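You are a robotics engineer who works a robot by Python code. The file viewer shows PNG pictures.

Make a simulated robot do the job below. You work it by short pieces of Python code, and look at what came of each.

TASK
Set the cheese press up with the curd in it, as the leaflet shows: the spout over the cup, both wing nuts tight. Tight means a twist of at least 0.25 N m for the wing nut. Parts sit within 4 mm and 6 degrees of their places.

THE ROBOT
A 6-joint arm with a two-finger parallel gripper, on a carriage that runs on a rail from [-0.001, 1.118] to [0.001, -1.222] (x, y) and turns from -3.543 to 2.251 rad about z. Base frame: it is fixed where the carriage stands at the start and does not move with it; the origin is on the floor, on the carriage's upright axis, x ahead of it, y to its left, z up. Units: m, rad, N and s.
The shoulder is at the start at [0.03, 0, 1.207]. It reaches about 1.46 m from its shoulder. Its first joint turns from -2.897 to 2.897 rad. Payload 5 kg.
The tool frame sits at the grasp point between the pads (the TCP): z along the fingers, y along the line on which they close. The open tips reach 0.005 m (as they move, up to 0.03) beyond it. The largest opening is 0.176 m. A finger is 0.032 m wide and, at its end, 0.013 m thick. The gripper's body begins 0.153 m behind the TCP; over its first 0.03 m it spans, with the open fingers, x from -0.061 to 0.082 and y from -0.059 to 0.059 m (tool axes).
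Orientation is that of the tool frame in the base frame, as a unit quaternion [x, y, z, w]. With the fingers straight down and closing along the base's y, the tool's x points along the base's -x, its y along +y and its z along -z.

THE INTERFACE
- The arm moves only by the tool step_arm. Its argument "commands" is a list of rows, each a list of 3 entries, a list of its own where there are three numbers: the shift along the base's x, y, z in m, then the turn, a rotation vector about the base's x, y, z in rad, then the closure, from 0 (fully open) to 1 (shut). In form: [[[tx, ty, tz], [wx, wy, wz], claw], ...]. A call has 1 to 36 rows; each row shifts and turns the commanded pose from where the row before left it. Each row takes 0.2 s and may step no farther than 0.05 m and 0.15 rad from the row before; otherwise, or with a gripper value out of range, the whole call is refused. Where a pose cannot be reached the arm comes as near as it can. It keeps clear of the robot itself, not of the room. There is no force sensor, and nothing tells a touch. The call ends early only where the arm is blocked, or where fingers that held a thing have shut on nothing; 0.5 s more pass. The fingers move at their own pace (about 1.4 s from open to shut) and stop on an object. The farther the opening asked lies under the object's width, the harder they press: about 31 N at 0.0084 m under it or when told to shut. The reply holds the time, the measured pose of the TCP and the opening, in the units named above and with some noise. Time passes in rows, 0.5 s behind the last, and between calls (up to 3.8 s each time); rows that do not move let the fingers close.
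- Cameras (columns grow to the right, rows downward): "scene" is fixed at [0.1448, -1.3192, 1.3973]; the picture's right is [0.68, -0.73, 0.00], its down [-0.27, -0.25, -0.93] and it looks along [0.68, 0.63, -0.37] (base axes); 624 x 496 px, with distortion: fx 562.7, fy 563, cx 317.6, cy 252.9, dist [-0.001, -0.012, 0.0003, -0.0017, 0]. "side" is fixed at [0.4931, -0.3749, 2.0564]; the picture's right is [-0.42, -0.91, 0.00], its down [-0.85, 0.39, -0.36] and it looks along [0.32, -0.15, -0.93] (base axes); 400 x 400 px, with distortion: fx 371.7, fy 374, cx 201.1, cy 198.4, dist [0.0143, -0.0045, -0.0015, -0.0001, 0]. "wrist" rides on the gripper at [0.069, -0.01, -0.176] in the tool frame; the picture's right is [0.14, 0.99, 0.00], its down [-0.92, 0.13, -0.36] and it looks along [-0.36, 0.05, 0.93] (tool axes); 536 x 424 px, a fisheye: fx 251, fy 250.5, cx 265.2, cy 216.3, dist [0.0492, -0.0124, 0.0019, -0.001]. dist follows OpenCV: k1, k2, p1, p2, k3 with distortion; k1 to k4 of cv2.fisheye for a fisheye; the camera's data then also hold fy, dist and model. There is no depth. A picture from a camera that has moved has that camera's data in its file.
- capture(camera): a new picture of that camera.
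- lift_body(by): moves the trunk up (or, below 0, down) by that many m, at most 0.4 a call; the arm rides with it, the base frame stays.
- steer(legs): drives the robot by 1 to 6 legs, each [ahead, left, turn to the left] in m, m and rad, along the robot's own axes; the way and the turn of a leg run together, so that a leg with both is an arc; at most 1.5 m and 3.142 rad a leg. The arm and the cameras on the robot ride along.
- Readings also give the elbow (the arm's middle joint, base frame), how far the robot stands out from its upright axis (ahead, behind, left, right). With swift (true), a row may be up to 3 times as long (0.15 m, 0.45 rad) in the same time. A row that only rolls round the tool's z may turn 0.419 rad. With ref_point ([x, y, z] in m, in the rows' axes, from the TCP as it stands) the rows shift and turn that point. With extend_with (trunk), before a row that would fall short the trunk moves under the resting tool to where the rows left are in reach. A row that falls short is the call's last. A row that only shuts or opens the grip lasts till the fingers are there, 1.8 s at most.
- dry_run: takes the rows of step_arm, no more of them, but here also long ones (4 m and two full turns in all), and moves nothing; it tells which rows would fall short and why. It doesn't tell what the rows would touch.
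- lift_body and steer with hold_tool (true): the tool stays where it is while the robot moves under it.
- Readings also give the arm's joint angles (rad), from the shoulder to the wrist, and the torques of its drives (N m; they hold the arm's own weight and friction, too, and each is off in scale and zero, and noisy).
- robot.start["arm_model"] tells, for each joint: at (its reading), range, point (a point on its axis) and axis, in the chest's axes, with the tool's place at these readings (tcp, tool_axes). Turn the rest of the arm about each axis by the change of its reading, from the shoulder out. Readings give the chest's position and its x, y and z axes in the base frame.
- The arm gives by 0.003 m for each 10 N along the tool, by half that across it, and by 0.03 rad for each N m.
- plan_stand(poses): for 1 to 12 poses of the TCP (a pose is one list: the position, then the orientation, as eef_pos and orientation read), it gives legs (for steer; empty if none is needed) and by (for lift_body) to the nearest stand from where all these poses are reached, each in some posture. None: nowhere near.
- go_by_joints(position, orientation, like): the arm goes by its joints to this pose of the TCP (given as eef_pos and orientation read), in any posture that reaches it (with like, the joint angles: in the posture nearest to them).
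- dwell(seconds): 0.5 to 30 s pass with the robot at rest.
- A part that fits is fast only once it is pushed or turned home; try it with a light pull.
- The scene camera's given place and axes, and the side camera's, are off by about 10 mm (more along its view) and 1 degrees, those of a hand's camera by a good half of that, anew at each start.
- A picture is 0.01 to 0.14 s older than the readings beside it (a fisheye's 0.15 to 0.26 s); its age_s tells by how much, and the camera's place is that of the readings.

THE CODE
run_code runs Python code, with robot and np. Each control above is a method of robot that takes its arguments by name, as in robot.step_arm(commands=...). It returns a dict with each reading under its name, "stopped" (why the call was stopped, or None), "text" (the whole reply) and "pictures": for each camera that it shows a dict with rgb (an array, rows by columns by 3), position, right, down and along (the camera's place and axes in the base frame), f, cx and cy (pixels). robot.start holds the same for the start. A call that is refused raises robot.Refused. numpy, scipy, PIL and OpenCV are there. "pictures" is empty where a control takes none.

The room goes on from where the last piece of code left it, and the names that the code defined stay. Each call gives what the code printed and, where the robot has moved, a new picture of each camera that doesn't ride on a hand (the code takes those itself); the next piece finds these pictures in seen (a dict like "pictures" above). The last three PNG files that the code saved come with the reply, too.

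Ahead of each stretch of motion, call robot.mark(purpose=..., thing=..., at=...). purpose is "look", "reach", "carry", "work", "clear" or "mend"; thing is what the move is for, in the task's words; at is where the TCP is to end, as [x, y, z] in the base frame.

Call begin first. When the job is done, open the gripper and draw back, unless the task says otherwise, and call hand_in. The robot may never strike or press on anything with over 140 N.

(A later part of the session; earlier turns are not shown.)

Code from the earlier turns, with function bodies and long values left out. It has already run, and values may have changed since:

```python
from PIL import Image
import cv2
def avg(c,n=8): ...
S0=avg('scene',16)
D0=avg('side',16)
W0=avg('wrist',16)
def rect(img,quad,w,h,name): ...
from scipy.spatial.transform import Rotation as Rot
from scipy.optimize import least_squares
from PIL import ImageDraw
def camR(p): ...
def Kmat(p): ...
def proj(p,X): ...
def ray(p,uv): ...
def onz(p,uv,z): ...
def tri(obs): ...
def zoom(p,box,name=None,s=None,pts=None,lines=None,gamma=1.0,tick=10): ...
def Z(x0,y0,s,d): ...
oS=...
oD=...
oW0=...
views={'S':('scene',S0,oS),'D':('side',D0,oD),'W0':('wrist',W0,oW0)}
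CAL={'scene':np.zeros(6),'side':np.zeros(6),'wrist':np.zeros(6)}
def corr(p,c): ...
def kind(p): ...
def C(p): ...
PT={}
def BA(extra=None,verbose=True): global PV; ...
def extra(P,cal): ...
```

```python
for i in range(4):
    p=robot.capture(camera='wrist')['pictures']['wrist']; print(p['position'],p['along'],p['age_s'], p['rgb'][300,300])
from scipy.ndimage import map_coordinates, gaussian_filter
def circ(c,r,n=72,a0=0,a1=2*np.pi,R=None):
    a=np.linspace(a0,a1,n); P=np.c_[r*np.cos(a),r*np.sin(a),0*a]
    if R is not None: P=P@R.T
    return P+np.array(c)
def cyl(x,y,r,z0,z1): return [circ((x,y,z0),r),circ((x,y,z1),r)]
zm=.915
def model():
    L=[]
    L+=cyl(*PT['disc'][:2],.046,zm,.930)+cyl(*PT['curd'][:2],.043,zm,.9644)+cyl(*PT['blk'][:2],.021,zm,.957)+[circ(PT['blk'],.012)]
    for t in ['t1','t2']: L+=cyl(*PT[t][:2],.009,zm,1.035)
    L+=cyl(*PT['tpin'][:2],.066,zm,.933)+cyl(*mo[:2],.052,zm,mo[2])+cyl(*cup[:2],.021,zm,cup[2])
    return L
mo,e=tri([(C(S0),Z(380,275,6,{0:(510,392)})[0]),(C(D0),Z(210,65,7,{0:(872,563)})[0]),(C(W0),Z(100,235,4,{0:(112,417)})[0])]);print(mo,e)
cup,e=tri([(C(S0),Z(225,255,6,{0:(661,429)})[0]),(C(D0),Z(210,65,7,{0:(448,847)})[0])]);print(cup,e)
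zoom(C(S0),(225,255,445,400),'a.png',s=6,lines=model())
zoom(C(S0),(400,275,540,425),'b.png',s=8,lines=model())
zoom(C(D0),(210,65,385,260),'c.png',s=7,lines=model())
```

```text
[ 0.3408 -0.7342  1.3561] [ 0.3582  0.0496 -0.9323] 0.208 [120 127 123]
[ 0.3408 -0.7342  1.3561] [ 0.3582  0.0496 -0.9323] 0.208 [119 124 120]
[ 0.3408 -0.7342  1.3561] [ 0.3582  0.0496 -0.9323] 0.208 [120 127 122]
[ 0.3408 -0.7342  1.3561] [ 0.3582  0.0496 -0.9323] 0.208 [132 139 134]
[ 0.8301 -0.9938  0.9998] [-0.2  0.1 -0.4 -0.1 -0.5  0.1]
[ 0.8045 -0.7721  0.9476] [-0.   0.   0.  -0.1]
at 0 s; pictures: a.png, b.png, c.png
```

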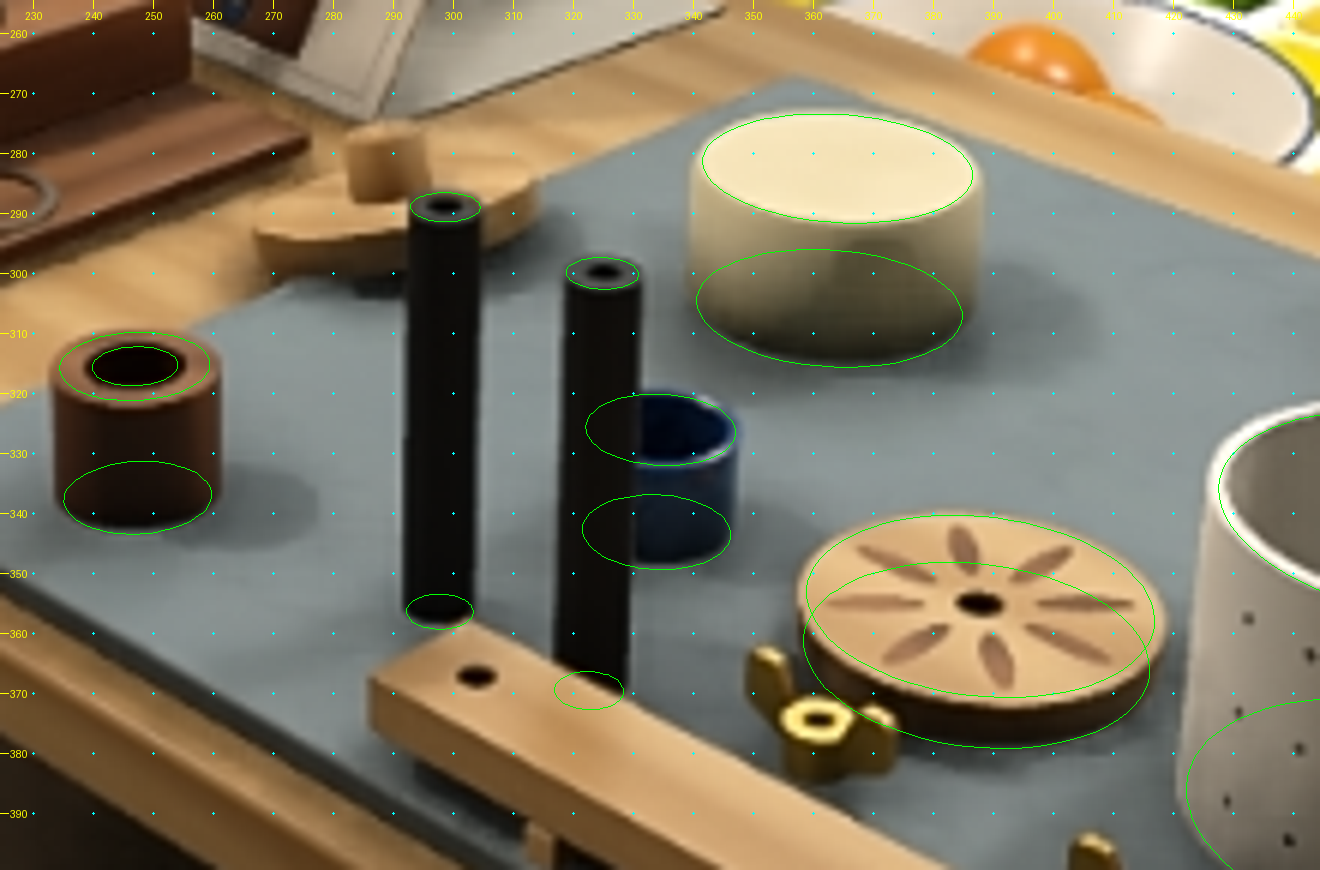

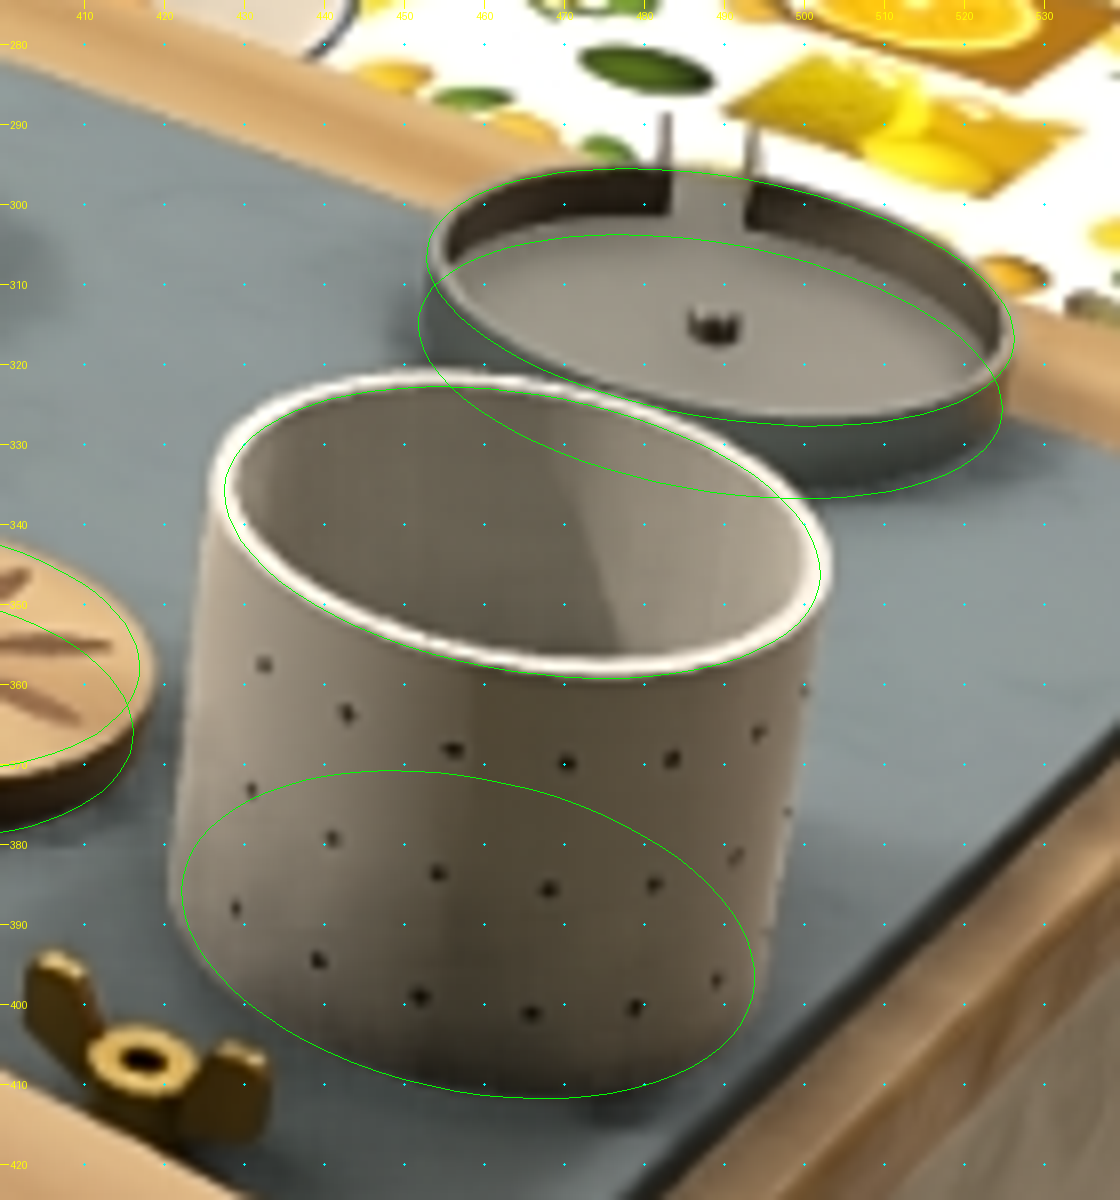

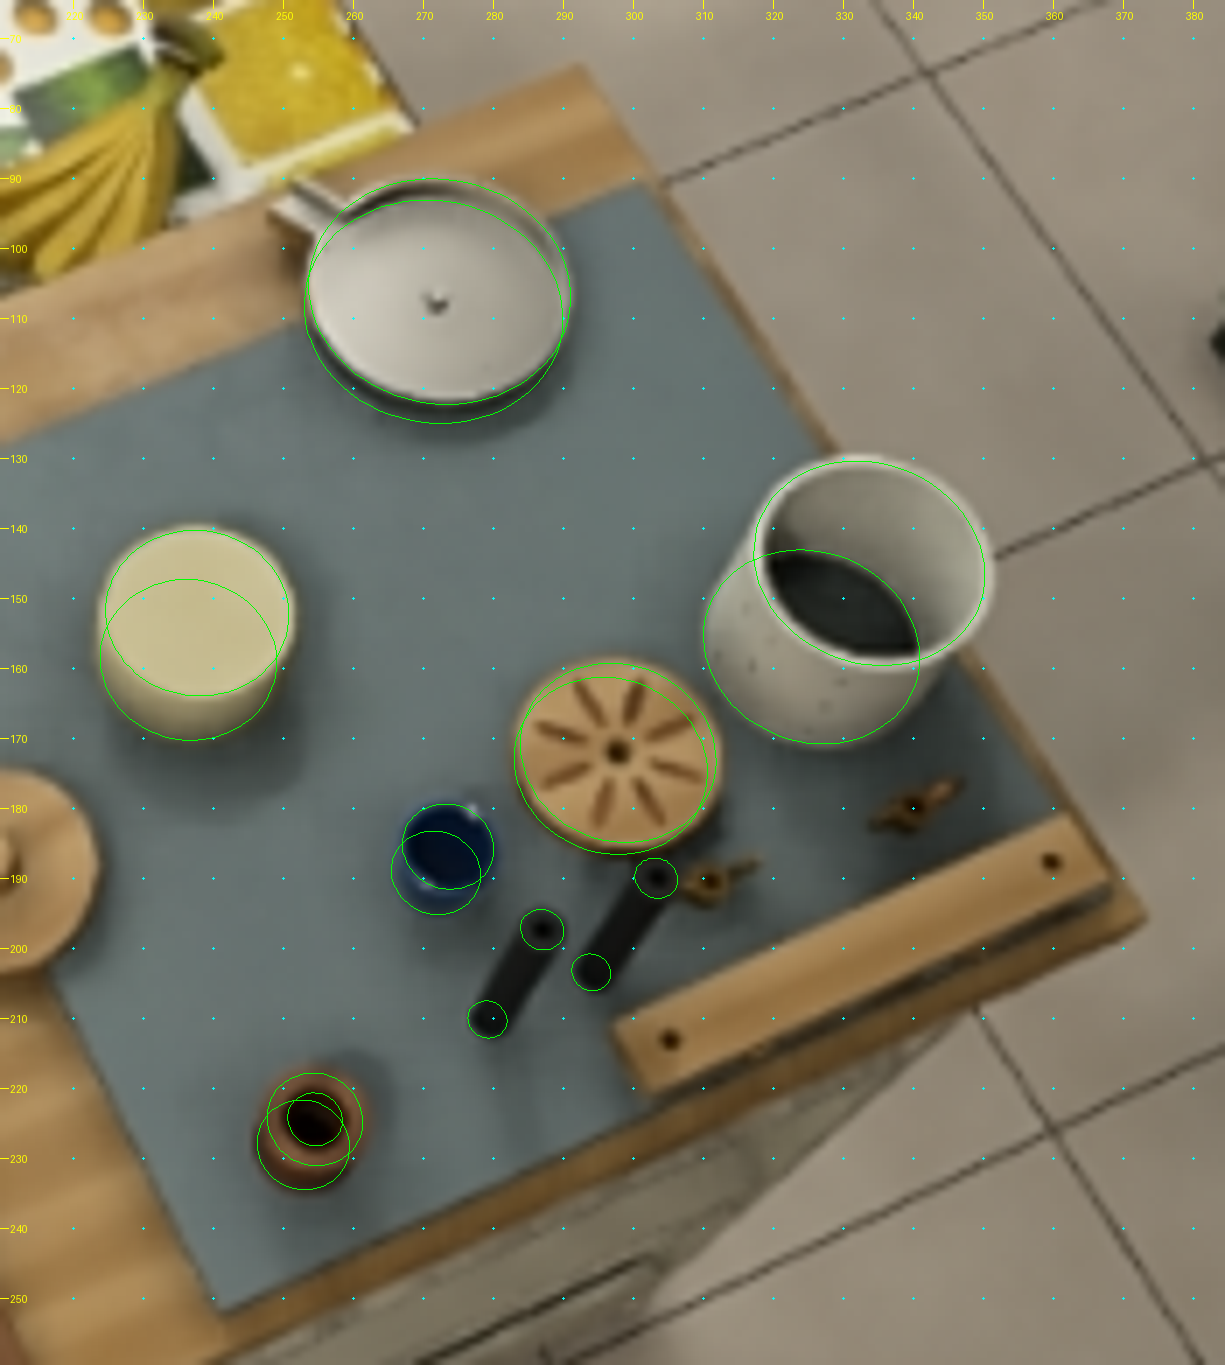

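```python
R0=np.diag([-1.,1,-1])
def Rz(a): return Rot.from_rotvec([0,0,a]).as_matrix()
rad=np.radians; deg=np.degrees
def yawof(R): M=R@R0.T; return np.arctan2(M[1,0],M[0,0])
LOG=[]
def rep(r):
    global last; last=r
    R=Rot.from_quat(r['orientation']).as_matrix()
    print('t',r['clock'],'pos',np.array(r['eef_pos']),'yaw %.2f'%deg(yawof(R)),'zax',R[:,2],'w',r['grip_width'],'stopped',r['stopped'])
    print('  q',r['joint angles'],'tau',r['joint torques'],'chest',r['chest position'])
    LOG.append({k:v for k,v in r.items() if k!='pictures'})
robot.mark(purpose='reach',thing='cup',at=[0.8045,-0.772,0.957])
r=robot.steer(legs=[[0,-0.74,0]],hold_tool=True); rep(r); print(r['text'])
p=robot.capture(camera='wrist')['pictures']['wrist']; print(p['position'],p['right'],p['along'])
```

```text
t 14.9 pos [ 0.4115 -0.7238  1.1806] yaw -0.69 zax [-0.002 -0.002 -1.   ] w 0.1759 stopped None
  q [-0.042, 0.014, 0.0, 2.464, -0.002, 0.663, 0.044] tau [4.29, -14.82, -3.15, -10.56, 0.51, -0.8, 0.59] chest [0.0005, -0.7339, 1.2064]
clock: 14.9
eef_pos: [0.4115, -0.7238, 1.1806]
orientation: [0.006, 1.0, -0.001, -0.001]
grip_width: 0.1759
joint angles: [-0.042, 0.014, 0.0, 2.464, -0.002, 0.663, 0.044]
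joint torques: [4.29, -14.82, -3.15, -10.56, 0.51, -0.8, 0.59]
elbow: [0.0851, -0.7339, 1.856]
trunk travel left (down, up): [-0.174, 0.176]
robot x, y, heading: [0.001, -0.7348, -0.014]
stands out: [0.47, 0.247, 2.084, 0.72]
chest position: [0.0005, -0.7339, 1.2064]
chest axes: [[0.9999, -0.013, 0.0], [0.013, 0.9999, 0.0001], [0.0, -0.0001, 1.0]]
[ 0.3401 -0.7326  1.3559] [-0.1257  0.9921 -0.0014] [ 0.3589  0.0442 -0.9323]
at 15 s; pictures: scene, side
```

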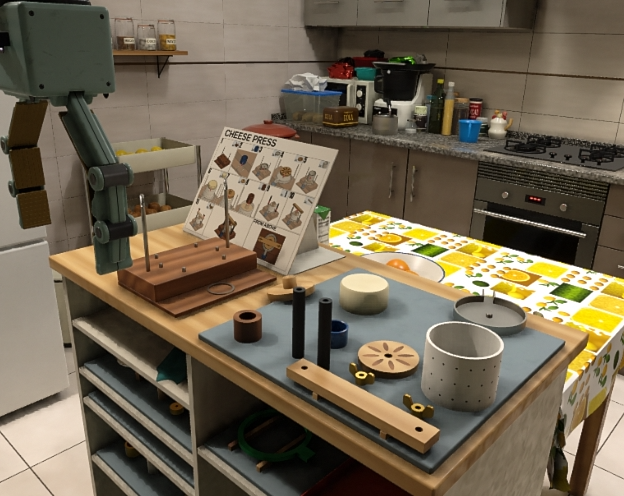

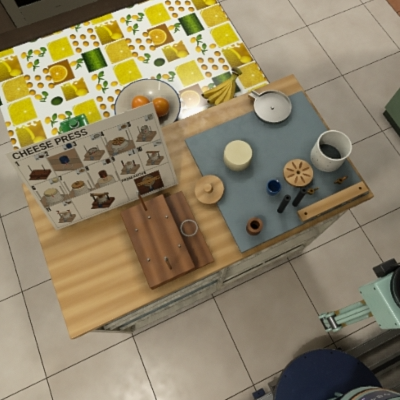

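```python
cp=np.array([0.4115,-0.7238,1.1806]); cR=Rz(rad(-0.71))@R0; cc=0.0
def claw(w): return float(np.clip(1-w/0.176,0,1))
def Ry(yaw): return Rz(rad(yaw))@R0
def path(P,blend):
    P=[np.array(p,float) for p in P]; out=[P[0]]
    for i in range(1,len(P)-1):
        a,b,c=P[i-1:i+2]; la=np.linalg.norm(a-b); lc=np.linalg.norm(c-b)
        da=min(blend,la*(.9 if i==1 else .5)); dc=min(blend,lc*(.9 if i==len(P)-2 else .5))
        s=b+(a-b)/la*da; e=b+(c-b)/lc*dc
        for t in np.linspace(0,1,15): out.append((1-t)**2*s+2*t*(1-t)*b+t*t*e)
    out.append(P[-1]); out=np.array(out)
    L=np.r_[0,np.cumsum(np.linalg.norm(np.diff(out,axis=0),axis=1))]
    return out,L
def plan(P,R=None,w=None,v=.04,blend=.05,rs=(0,1),ws=(0,1),dyaw=None,wmax=.14,nmin=1):
    P=np.atleast_2d(np.array(P,float)); pts,L=path([cp]+list(P),blend)
    rv=np.zeros(3) if R is None else Rot.from_matrix(R@cR.T).as_rotvec()
    if dyaw is not None: rv=np.array([0,0,rad(dyaw)])
    ang=np.linalg.norm(rv)
    u=np.linspace(0,1,801); fr=np.clip((u-rs[0])/(rs[1]-rs[0]),0,1)
    cost=np.r_[0,np.cumsum(np.maximum(np.diff(u)*L[-1]/v,np.diff(fr)*ang/wmax))]+u*1e-9
    T=cost[-1]; n=max(nmin,int(np.ceil(T+ (1.4 if T>1 else 0.6))))
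    wt=np.minimum(1,np.minimum(np.arange(1,n+1),np.arange(n,0,-1))*.44); tt=np.r_[0,np.cumsum(wt)]/wt.sum()*T
    uu=np.interp(tt,cost,u); X=np.c_[[np.interp(uu*L[-1],L,pts[:,k]) for k in range(3)]].T; X[0]=cp; X[-1]=P[-1]
    F=np.interp(uu,u,fr); c1=cc if w is None else claw(w)
    G=cc+(c1-cc)*np.clip((uu-ws[0])/(ws[1]-ws[0]),0,1); G[-1]=c1
    return [[(X[i+1]-X[i]).tolist(),(rv*(F[i+1]-F[i])).tolist(),float(G[i+1])] for i in range(n)]
WP=[]
def run(rows,**k):
    global cp,cR,cc
    assert len(rows)<=36,len(rows)
    r=robot.step_arm(commands=rows,**k)
    for t,w_,c in rows: cp=cp+np.array(t); cR=Rot.from_rotvec(w_).as_matrix()@cR; cc=c
    print('rows',len(rows),'cmd',cp,'yaw %.2f'%deg(yawof(cR)),'w %.4f'%((1-cc)*.176)); rep(r)
    if r['stopped']: print(r['text']); raise RuntimeError('stopped')
    return r
def go(P,R=None,w=None,**k): return run(plan(P,R,w,**k))
def snap(n=6):
    global W,S,D
    W=avg('wrist',n); S=avg('scene',n); D=avg('side',n)
    for p in (W,S,D): p['cp']=cp.copy(); p['cR']=cR.copy(); p['eef']=np.array(last['eef_pos']); p['quat']=np.array(last['orientation']); p['w']=last['grip_width']
    WP.append((W,S,D)); print('snap',len(WP)-1,'cam in cmd tool',cR.T@(W['position']-cp),'along',cR.T@W['along'],'right',cR.T@W['right'])
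    return W
robot.mark(purpose='reach',thing='cup',at=[0.8045,-0.772,0.957])
go([0.70,-0.76,1.14],Ry(12),0.10)
snap()
zoom(C(W),(0,0,536,424),'a.png',s=3,pts=list(PT.values()),tick=20)
```

```text
rows 9 cmd [ 0.7  -0.76  1.14] yaw 12.00 w 0.1000
t 17.2 pos [ 0.6973 -0.7606  1.1401] yaw 12.06 zax [-0.0042  0.0016 -1.    ] w 0.0996 stopped None
  q [0.024, 0.426, 0.0, 1.948, 0.002, 0.771, -0.25] tau [2.65, -45.39, -1.51, -11.47, -0.06, -0.56, 0.11] chest [0.0006, -0.7338, 1.2064]
snap 0 cam in cmd tool [ 0.0709 -0.0081 -0.1772] along [-0.355   0.0534  0.9334] right [ 0.1399  0.9902 -0.0034]
at 17 s; pictures: scene, side, a.png
```

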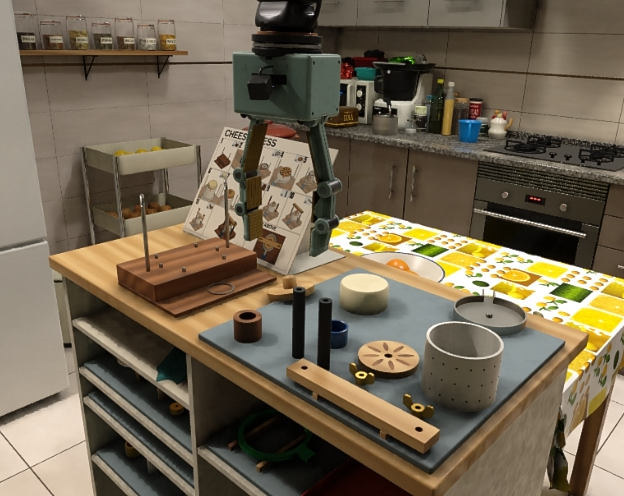

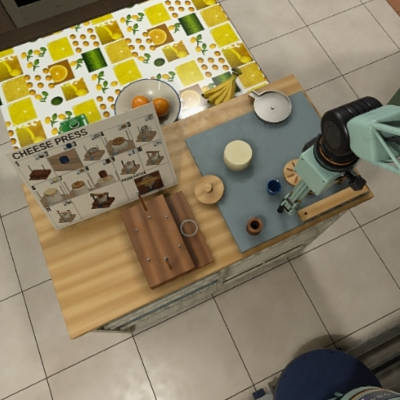

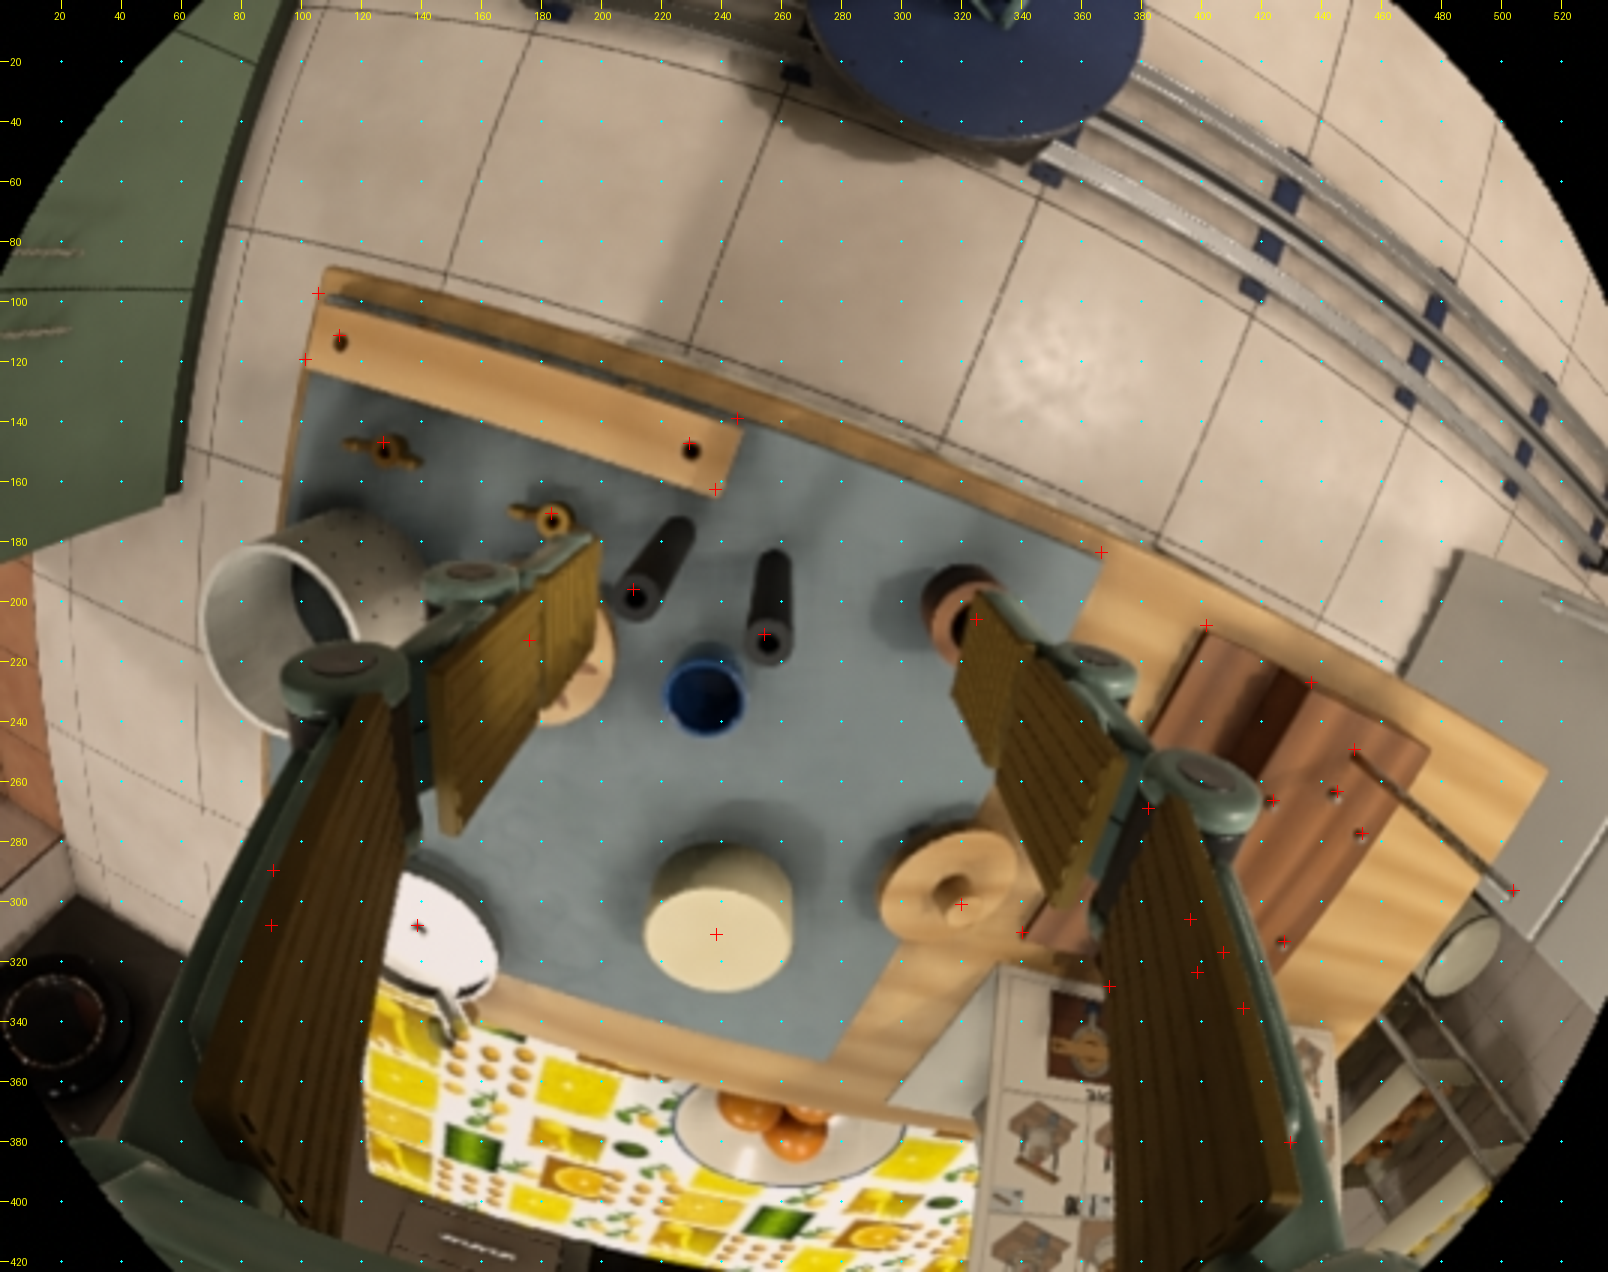

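```python
def tipbox(pos,R,w,e):
    L=[]
    for sg in (1,-1):
        q=np.array([[.016,sg*w/2,e-.038],[.016,sg*w/2,e],[-.016,sg*w/2,e],[-.016,sg*w/2,e-.038],[-.016,sg*w/2,e],[-.016,sg*(w/2+.013),e],[.016,sg*(w/2+.013),e],[.016,sg*w/2,e]])
        L.append(q@R.T+pos)
    return L
L=tipbox(W['eef'],Rot.from_quat(W['quat']).as_matrix(),W['w'],.025)
zoom(C(S),(220,150,360,270),'a.png',lines=L,gamma=.7)
zoom(C(W),(100,100,380,290),'b.png',s=5,lines=L,gamma=.7)
zoom(C(W),(330,170,536,400),'c.png',s=6,gamma=.7)
```

```text
at 17 s; pictures: a.png, b.png, c.png
```

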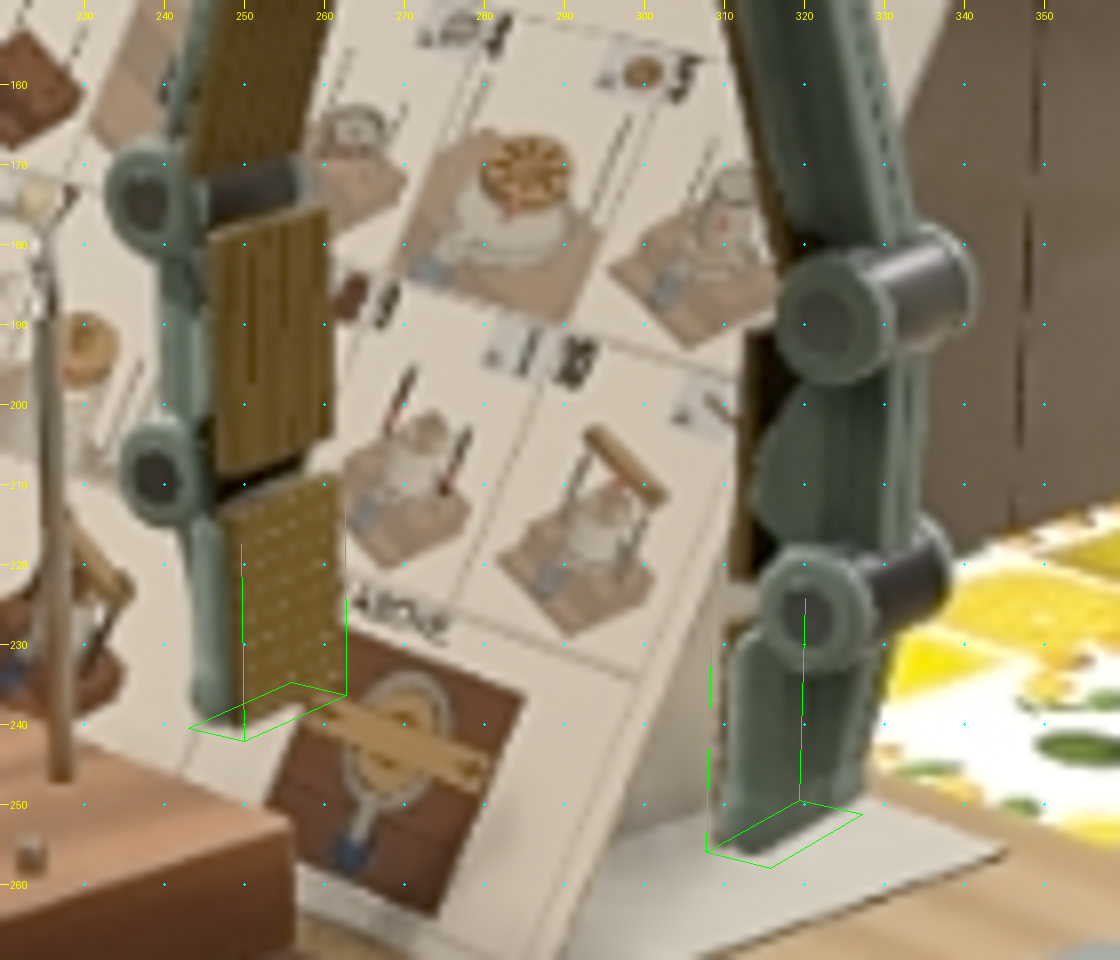

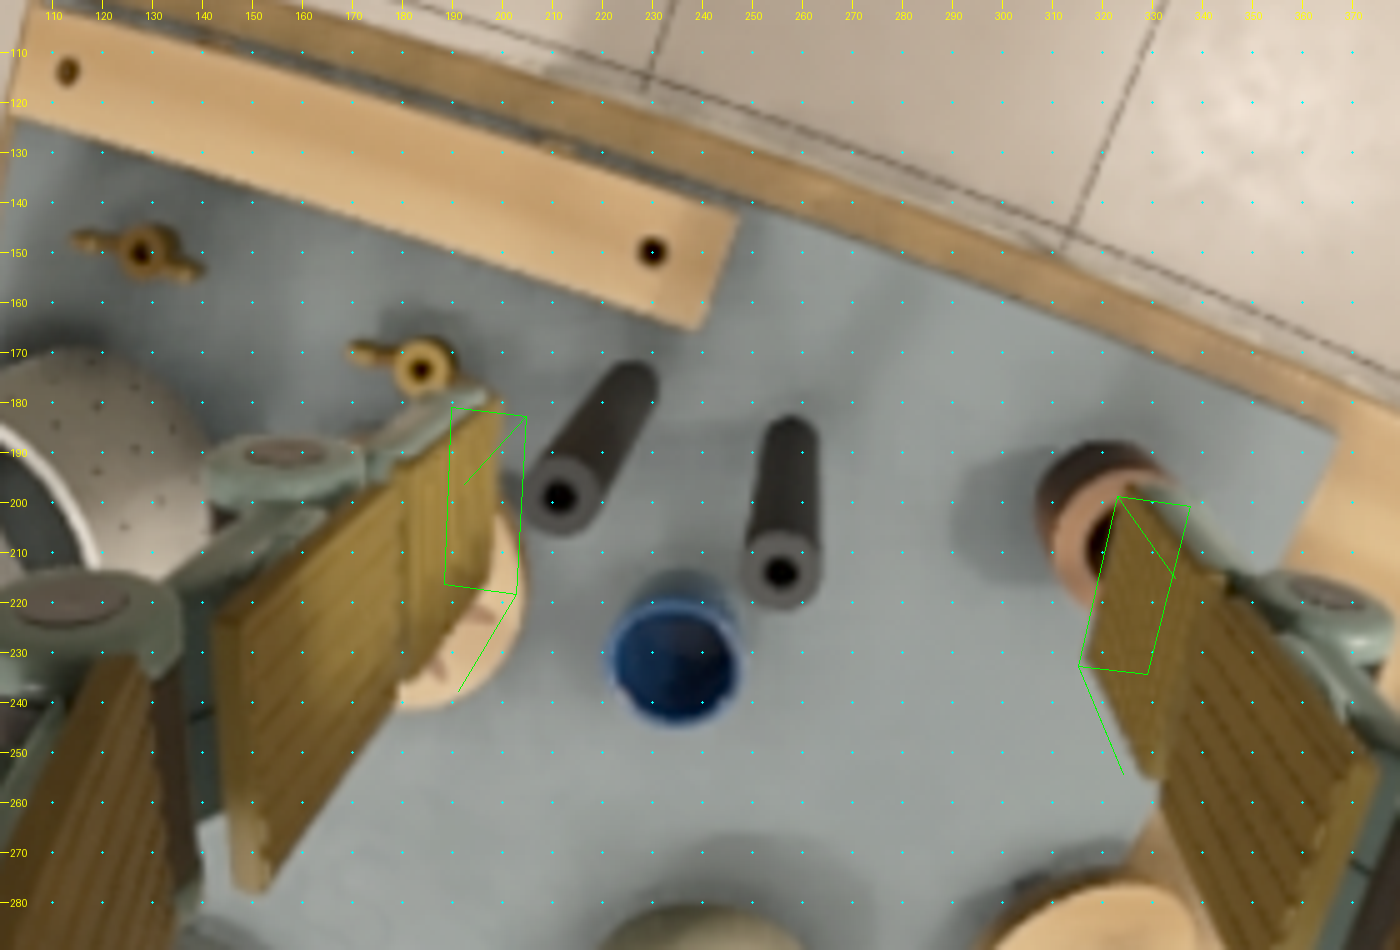

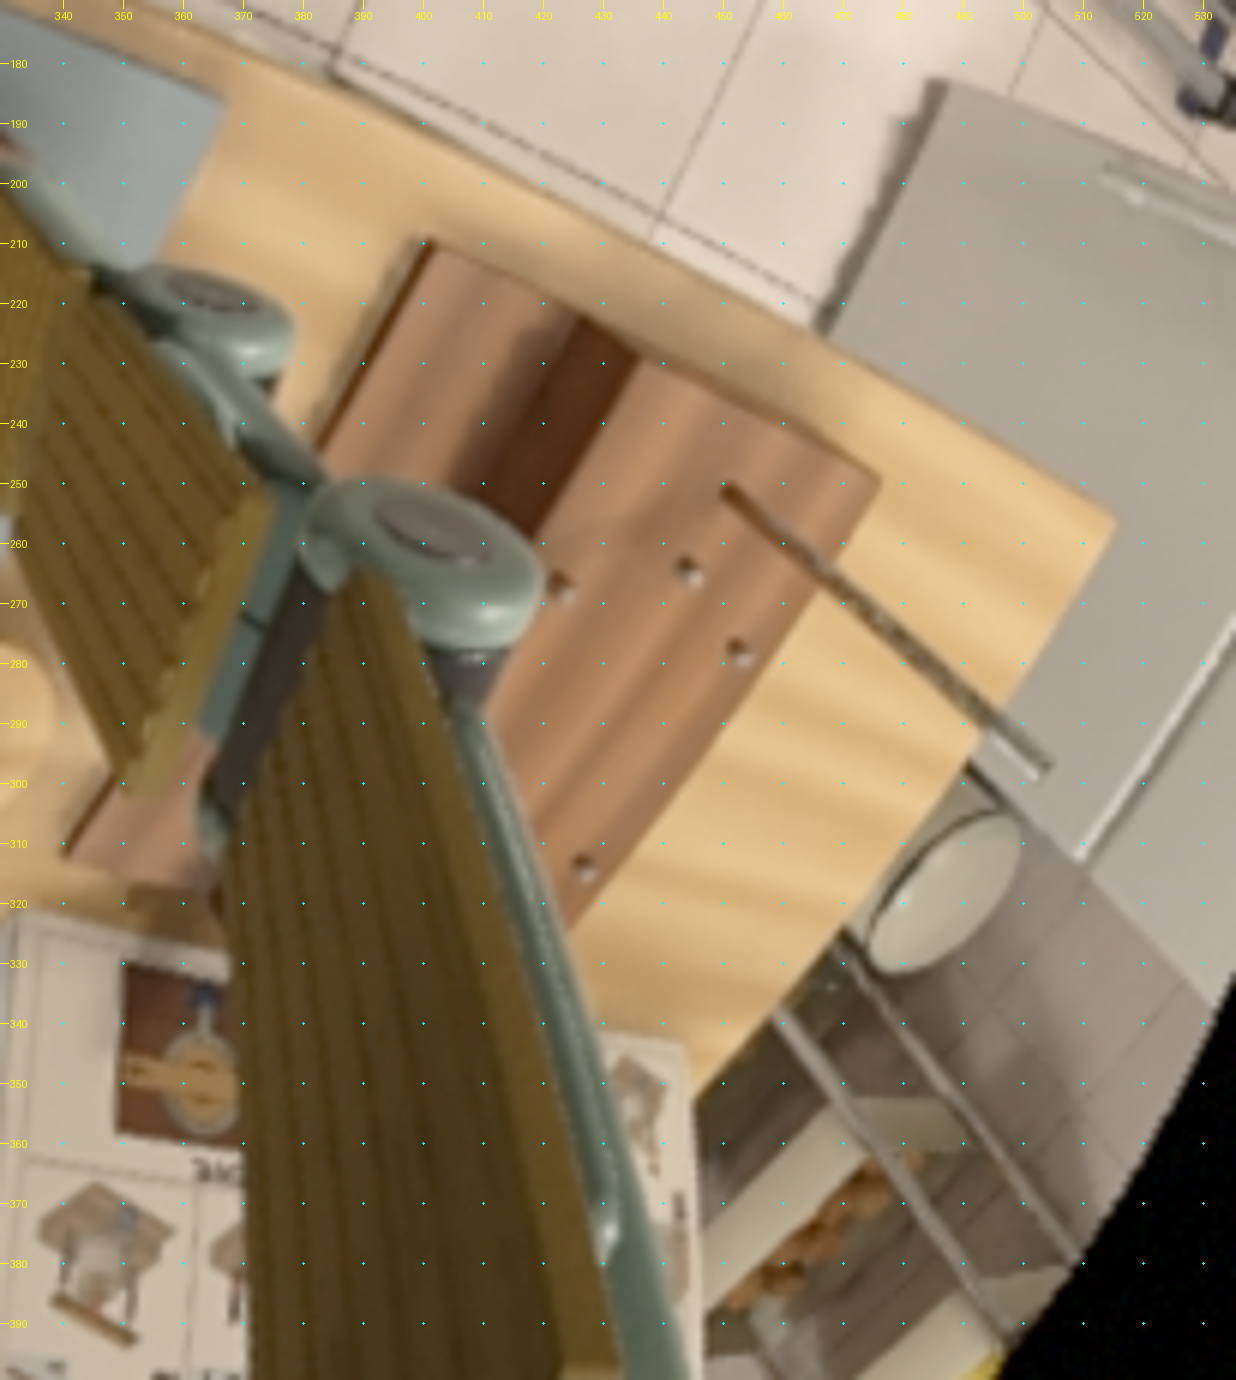

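```python
Mn=np.array([[0.138,0.9904,0],[-0.9234,0.1288,-0.3616],[-0.3582,0.0499,0.9323]]).T; u_,s_,v_=np.linalg.svd(Mn); Mn=u_@v_
mn=np.array([0.069,-0.0096,-0.176])
def toolfromcam(p):
    R=camR(p)@Mn.T; return p['position']-R@mn,R
def wcam(p,T,cal=None):
    q=dict(p); q['position']=T[0]+T[1]@mn; q['right'],q['down'],q['along']=(T[1]@Mn).T
    return corr(q,CAL['wrist'] if cal is None else cal)
for p in (W0,S0,D0): p['eef']=np.array(robot.start['eef_pos']); p['quat']=np.array(robot.start['orientation']); p['w']=.1759
SN={'start':dict(W=W0,S=S0,D=D0,oW=oW0,oS=oS,oD=oD)}
# gripper features: t=tip corner (+x side), u=tip corner(-x side), k=lower knuckle, j=upper knuckle ; + / - finger
SN['start']['oW'].update(Z(0,0,2,{'#t-':(289,361),'#u-':(289,437),'#t+':(756,424),'#u+':(735,497),'#k-':(177,389),'#k+':(857,480),'#j-':(52,456),'#j+':(957,570)}))
SN['start']['oS'].update(Z(0,0,2,{'#t+':(45,458),'#u+':(101,447),'#k-':(204,466),'#j-':(194,357),'#k+':(24,378),'#j+':(7,291)}))
SN[0]=dict(W=W,S=S,D=D,oD={},
 oW={**Z(100,100,5,{'h2':(68,71),'h1':(652,252),'n2':(141,253),'n1':(421,370),'t2':(559,497),'t1':(780,573),'bmp':(741,215),'bpp':(698,332),'mmp':(1338,432),'#t-':(501,402),'#u-':(489,588),'#t+':(1127,485),'#u+':(1084,667),'#k-':(284,455),'#k+':(1328,594),'#j-':(66,601)}),
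     **Z(330,170,6,{'lmm':(435,243),'kmm':(641,356),'rNb':(728,490),'pb':(694,578),'pa':(744,659),'pc':(565,594),'pd':(589,875),'rNt':(1042,772),'lpm':(66,856),'#j+':(432,531)}),**Z(0,0,3,{'curd':(717,939)})},
 oS=Z(220,150,8,{'#k+':(155,476),'#j+':(141,198),'#k-':(806,612),'#j-':(826,322),'#t+':(243,724)}))
GP=np.array([.016,.021,.014,-.047,.022,.016,-.097])
def gfeat(n,g,e,G):
    s=1 if n[2]=='+' else -1
    return {'t':(G[0],s*g/2,e),'u':(-G[0],s*g/2,e),'k':(G[1],s*(g/2+G[2]),e+G[3]),'j':(G[4],s*(g/2+G[5]),e+G[6])}[n[1]]
def BA(extra=None,verbose=True):
    global GP
    allobs=[(k,c,sn['o'+c]) for k,sn in SN.items() for c in 'WSD']
    names=sorted({n for _,_,o in allobs for n in o if n[0]!='#' and sum(n in o2 for _,_,o2 in allobs)>=2})
    X0=[PT[n] if n in PT else tri([(C(SN[k][c]),o[n]) for k,c,o in allobs if n in o])[0] for n in names]
    cams=['scene','side','wrist']; ks=list(SN); T0={k:toolfromcam(SN[k]['W']) for k in ks}
    sig={'scene':[.007,.007,.012,.012,.012,.012],'side':[.007,.007,.012,.012,.012,.012],'wrist':[.004,.004,.007,.007,.007,.007]}
    def unpack(x):
        return {c:x[6*i:6*i+6] for i,c in enumerate(cams)},x[18:25],{k:x[25+8*i:33+8*i] for i,k in enumerate(ks)},dict(zip(names,x[25+8*len(ks):].reshape(-1,3)))
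    def f(x,rp=False):
        cal,G,pv,P=unpack(x); r=[]
        for k in ks:
            sn=SN[k]; v=pv[k]; T=(T0[k][0]+v[:3],Rot.from_rotvec(v[3:6]).as_matrix()@T0[k][1]); g=sn['W']['w']+v[6]; e=v[7]
            if rp: sn['T']=T; sn['g']=g; sn['e']=e; sn['pv']=v.copy()
            if rp and verbose: print(k,'T',T[0],'-cam',np.round(v[:6]*1000,1),'-eef',np.round((T[0]-sn['W']['eef'])*1000,1),'-cmd',np.round((T[0]-sn['W'].get('cp',T[0]))*1000,1),'w %.4f g %.4f e %.4f'%(sn['W']['w'],g,e))
            for c,cn in zip('WSD',['wrist','scene','side']):
                o=sn['o'+c]; ns=[n for n in o if n in P or n[0]=='#']
                if not ns: continue
                q=wcam(sn[c],T,cal[cn]) if c=='W' else corr(sn[c],cal[cn])
                er=proj(q,[P[n] if n[0]!='#' else T[0]+T[1]@gfeat(n,g,e,G) for n in ns])-np.array([o[n] for n in ns])
                if rp and verbose: print('   ',c,'rms %.2f'%np.sqrt((er**2).mean()),{n:np.round(v_,1).tolist() for n,v_ in zip(ns,er) if np.abs(v_).max()>.8})
                r.append((er/np.array([[.7 if n[0]=='#' else .3] for n in ns])).ravel())
            r.append(v[:6]/[.001,.001,.001,.002,.002,.002]); r.append((T[0]-sn['W']['eef'])/.001)
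            r.append(Rot.from_matrix(T[1]@Rot.from_quat(sn['W']['quat']).as_matrix().T).as_rotvec()/.003)
            r.append([v[6]/.002,(e-.005)/.001 if k=='start' else (e-.025)/.02])
        for c in cams: r.append(cal[c]/sig[c])
        r.append([(G[0]-.016)/.0005])
        if extra: r.append(np.array(extra(P,cal)))
        return np.concatenate(r)
    x0=np.concatenate([CAL[c] for c in cams]+[GP]+[SN[k].get('pv',np.r_[np.zeros(7),.02]) for k in ks]+[np.ravel(X0)])
    s=least_squares(f,x0,loss='soft_l1',f_scale=2,x_scale=.001,ftol=1e-5)
    cal,G,pv,P=unpack(s.x); CAL.update(cal); PT.update(P); GP=G
    f(s.x,True)
    if verbose:
        sd=np.sqrt(np.diag(np.linalg.inv(s.jac.T@s.jac))); sc,_,_,sP=unpack(sd)
        for c in cams: print(c,cal[c],sc[c])
        print(G)
        for n in names: print(n,P[n],np.round(sP[n]*1000,1))
BA(extra)
```

```text
start T [ 0.4109 -0.7242  1.1804] -cam [ 1.1  0.4  0.3 -0.  -1.6  0.6] -eef [-1.  -0.1 -0.2] -cmd [0. 0. 0.] w 0.1759 g 0.1782 e 0.0048
    W rms 0.33 {'#u-': [0.3, 1.3], '#u+': [-1.0, 0.3]}
    S rms 0.31 {'#t+': [1.3, -0.3], '#k+': [-1.2, 0.2]}
    D rms 0.18 {}
0 T [ 0.697  -0.7598  1.1405] -cam [-0.  -1.3 -0.5  0.6  1.2 -0.1] -eef [-0.3  0.8  0.4] -cmd [-3.   0.2  0.5] w 0.0996 g 0.1010 e 0.0263
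    W rms 0.40 {'#t-': [-0.1, -1.0], '#u-': [0.2, -1.4], '#u+': [-0.0, -1.5], '#j-': [0.2, 1.2]}
    S rms 0.44 {'#t+': [-1.0, -0.2]}
scene [ 0.0055 -0.003   0.0239  0.012   0.0121 -0.023 ] [0.0017 0.0018 0.0028 0.002  0.002  0.0014]
side [-0.0019 -0.0015 -0.0015 -0.0159 -0.0107  0.0025] [0.0035 0.003  0.004  0.0026 0.0031 0.0019]
wrist [ 0.0039 -0.0014  0.0114 -0.008   0.0021 -0.0044] [0.0004 0.0006 0.0014 0.0022 0.002  0.0012]
[ 0.0159  0.0165  0.0181 -0.044   0.0163  0.0196 -0.0944]
Tpm [ 1.1917 -1.0612  0.8943] [3.1 2.  2.3]
blk [ 0.7204 -0.6468  0.9487] [1.2 1.  1.8]
bmm [ 0.67   -1.0332  0.9352] [1.2 1.4 1.8]
bmp [ 0.6702 -0.7922  0.9339] [1.  1.  1.7]
bpm [ 0.707  -1.0324  0.9345] [1.3 1.4 1.8]
bpp [ 0.7072 -0.792   0.9346] [1.  0.9 1.7]
curd [ 0.9606 -0.7094  0.9561] [1.9 1.2 2. ]
disc [ 0.8251 -0.8673  0.9216] [1.5 1.2 1.9]
h1 [ 0.6889 -0.8123  0.9349] [1.  0.9 1.7]
h2 [ 0.689  -1.0131  0.9349] [1.1 1.3 1.7]
kmm [ 0.6804 -0.4256  0.9469] [1.2 1.6 1.9]
knob [ 0.8966 -0.5683  0.9435] [1.8 1.4 2. ]
kpm [ 0.936  -0.4253  0.9471] [2.  1.8 2. ]
kpp [ 0.9362 -0.2823  0.947 ] [2.1 2.3 2. ]
lmm [ 0.6807 -0.4893  0.9064] [1.1 1.4 1.9]
lpm [ 0.9356 -0.4898  0.9063] [2.  1.6 2. ]
mmp [ 0.6669 -0.5786  0.9069] [1.1 1.2 2. ]
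mpm [ 1.1061 -1.0463  0.9068] [2.7 1.9 2. ]
n1 [ 0.75   -0.8727  0.9224] [1.2 1.  1.8]
n2 [ 0.742  -0.9781  0.9224] [1.2 1.3 1.8]
pa [ 0.759  -0.3072  0.9546] [1.5 2.1 1.9]
pb [ 0.7378 -0.3575  0.9546] [1.4 2.  1.9]
pc [ 0.7582 -0.4081  0.9547] [1.4 1.7 1.9]
pd [ 0.8597 -0.3071  0.9548] [1.8 2.1 2. ]
pe [ 0.8802 -0.3582  0.9548] [1.8 2.  2. ]
pf [ 0.8586 -0.4084  0.9547] [1.7 1.8 1.9]
rFb [ 0.908  -0.359   0.9477] [1.9 1.9 2. ]
rFt [ 0.9077 -0.3592  1.104 ] [1.9 1.9 1.7]
rNb [ 0.7079 -0.3578  0.9475] [1.2 1.8 1.9]
rNt [ 0.708  -0.358   1.1045] [1.2 1.8 1.7]
ring [ 0.8083 -0.4604  0.9116] [1.6 1.6 2.1]
t1 [ 0.737  -0.7521  1.0276] [1.  0.8 1.6]
t2 [ 0.7368 -0.8072  1.0276] [1.  0.8 1.6]
tpin [ 1.0846 -0.9111  0.9189] [2.5 1.5 2.1]
at 17 s; pictures: none, as the robot has not moved
```

```python
def WT(k): return wcam(SN[k]['W'],SN[k]['T'])
SN['start']['oS']['cup']=Z(225,255,6,{0:(661,429)})[0]; SN['start']['oD']['cup']=Z(210,65,7,{0:(448,847)})[0]; SN[0]['oW']['cup']=Z(100,100,5,{0:(675,664)})[0]
cup,e=tri([(C(S0),SN['start']['oS']['cup']),(C(D0),SN['start']['oD']['cup']),(WT(0),SN[0]['oW']['cup'])]);print(cup,e)
cp=cp+[-0.002,0,0]
robot.mark(purpose='reach',thing='cup',at=[cup[0],cup[1],0.95])
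go([[cup[0],cup[1],1.11],[cup[0],cup[1],1.02]],Ry(22),0.064)
snap()
def full(p=None,name='a.png',**k):
    p=C(W) if p is None else p
    zoom(p,(0,0,536,424),name,s=3,tick=20,gamma=.8,**k)
full(pts=list(PT.values()))
def around(p,X,h,name,**k):
    u,v=proj(p,X)[0]; h=np.broadcast_to(h,2); b=[int(round(t)) for t in (u-h[0],v-h[1],u+h[0],v+h[1])]
    s=k.pop('s',None) or max(1,int(1200/max(b[2]-b[0],b[3]-b[1]))); print(name,'Z(%d,%d,%d'%(b[0],b[1],s)); return zoom(p,b,name,s=s,**k)
around(C(S),cp,70,'b.png',gamma=.7)
```

```text
[ 0.8116 -0.7649  0.9394] [-0.2  0.1  0.1  0.1 -0.1  0.2]
rows 7 cmd [ 0.8116 -0.7649  1.02  ] yaw 22.00 w 0.0640
t 19.4 pos [ 0.8112 -0.7648  1.0197] yaw 21.90 zax [ 0.0008 -0.0039 -1.    ] w 0.063 stopped None
  q [0.024, 0.681, 0.0, 1.763, -0.002, 0.695, -0.417] tau [3.49, -57.54, -1.31, -10.66, 0.17, -0.77, 0.33] chest [0.0004, -0.7339, 1.2065]
snap 1 cam in cmd tool [ 0.0702 -0.0091 -0.1773] along [-0.3617  0.0472  0.9311] right [0.1362 0.9907 0.0027]
b.png Z(266,212,8
at 19 s; pictures: scene, side, a.png, b.png
```

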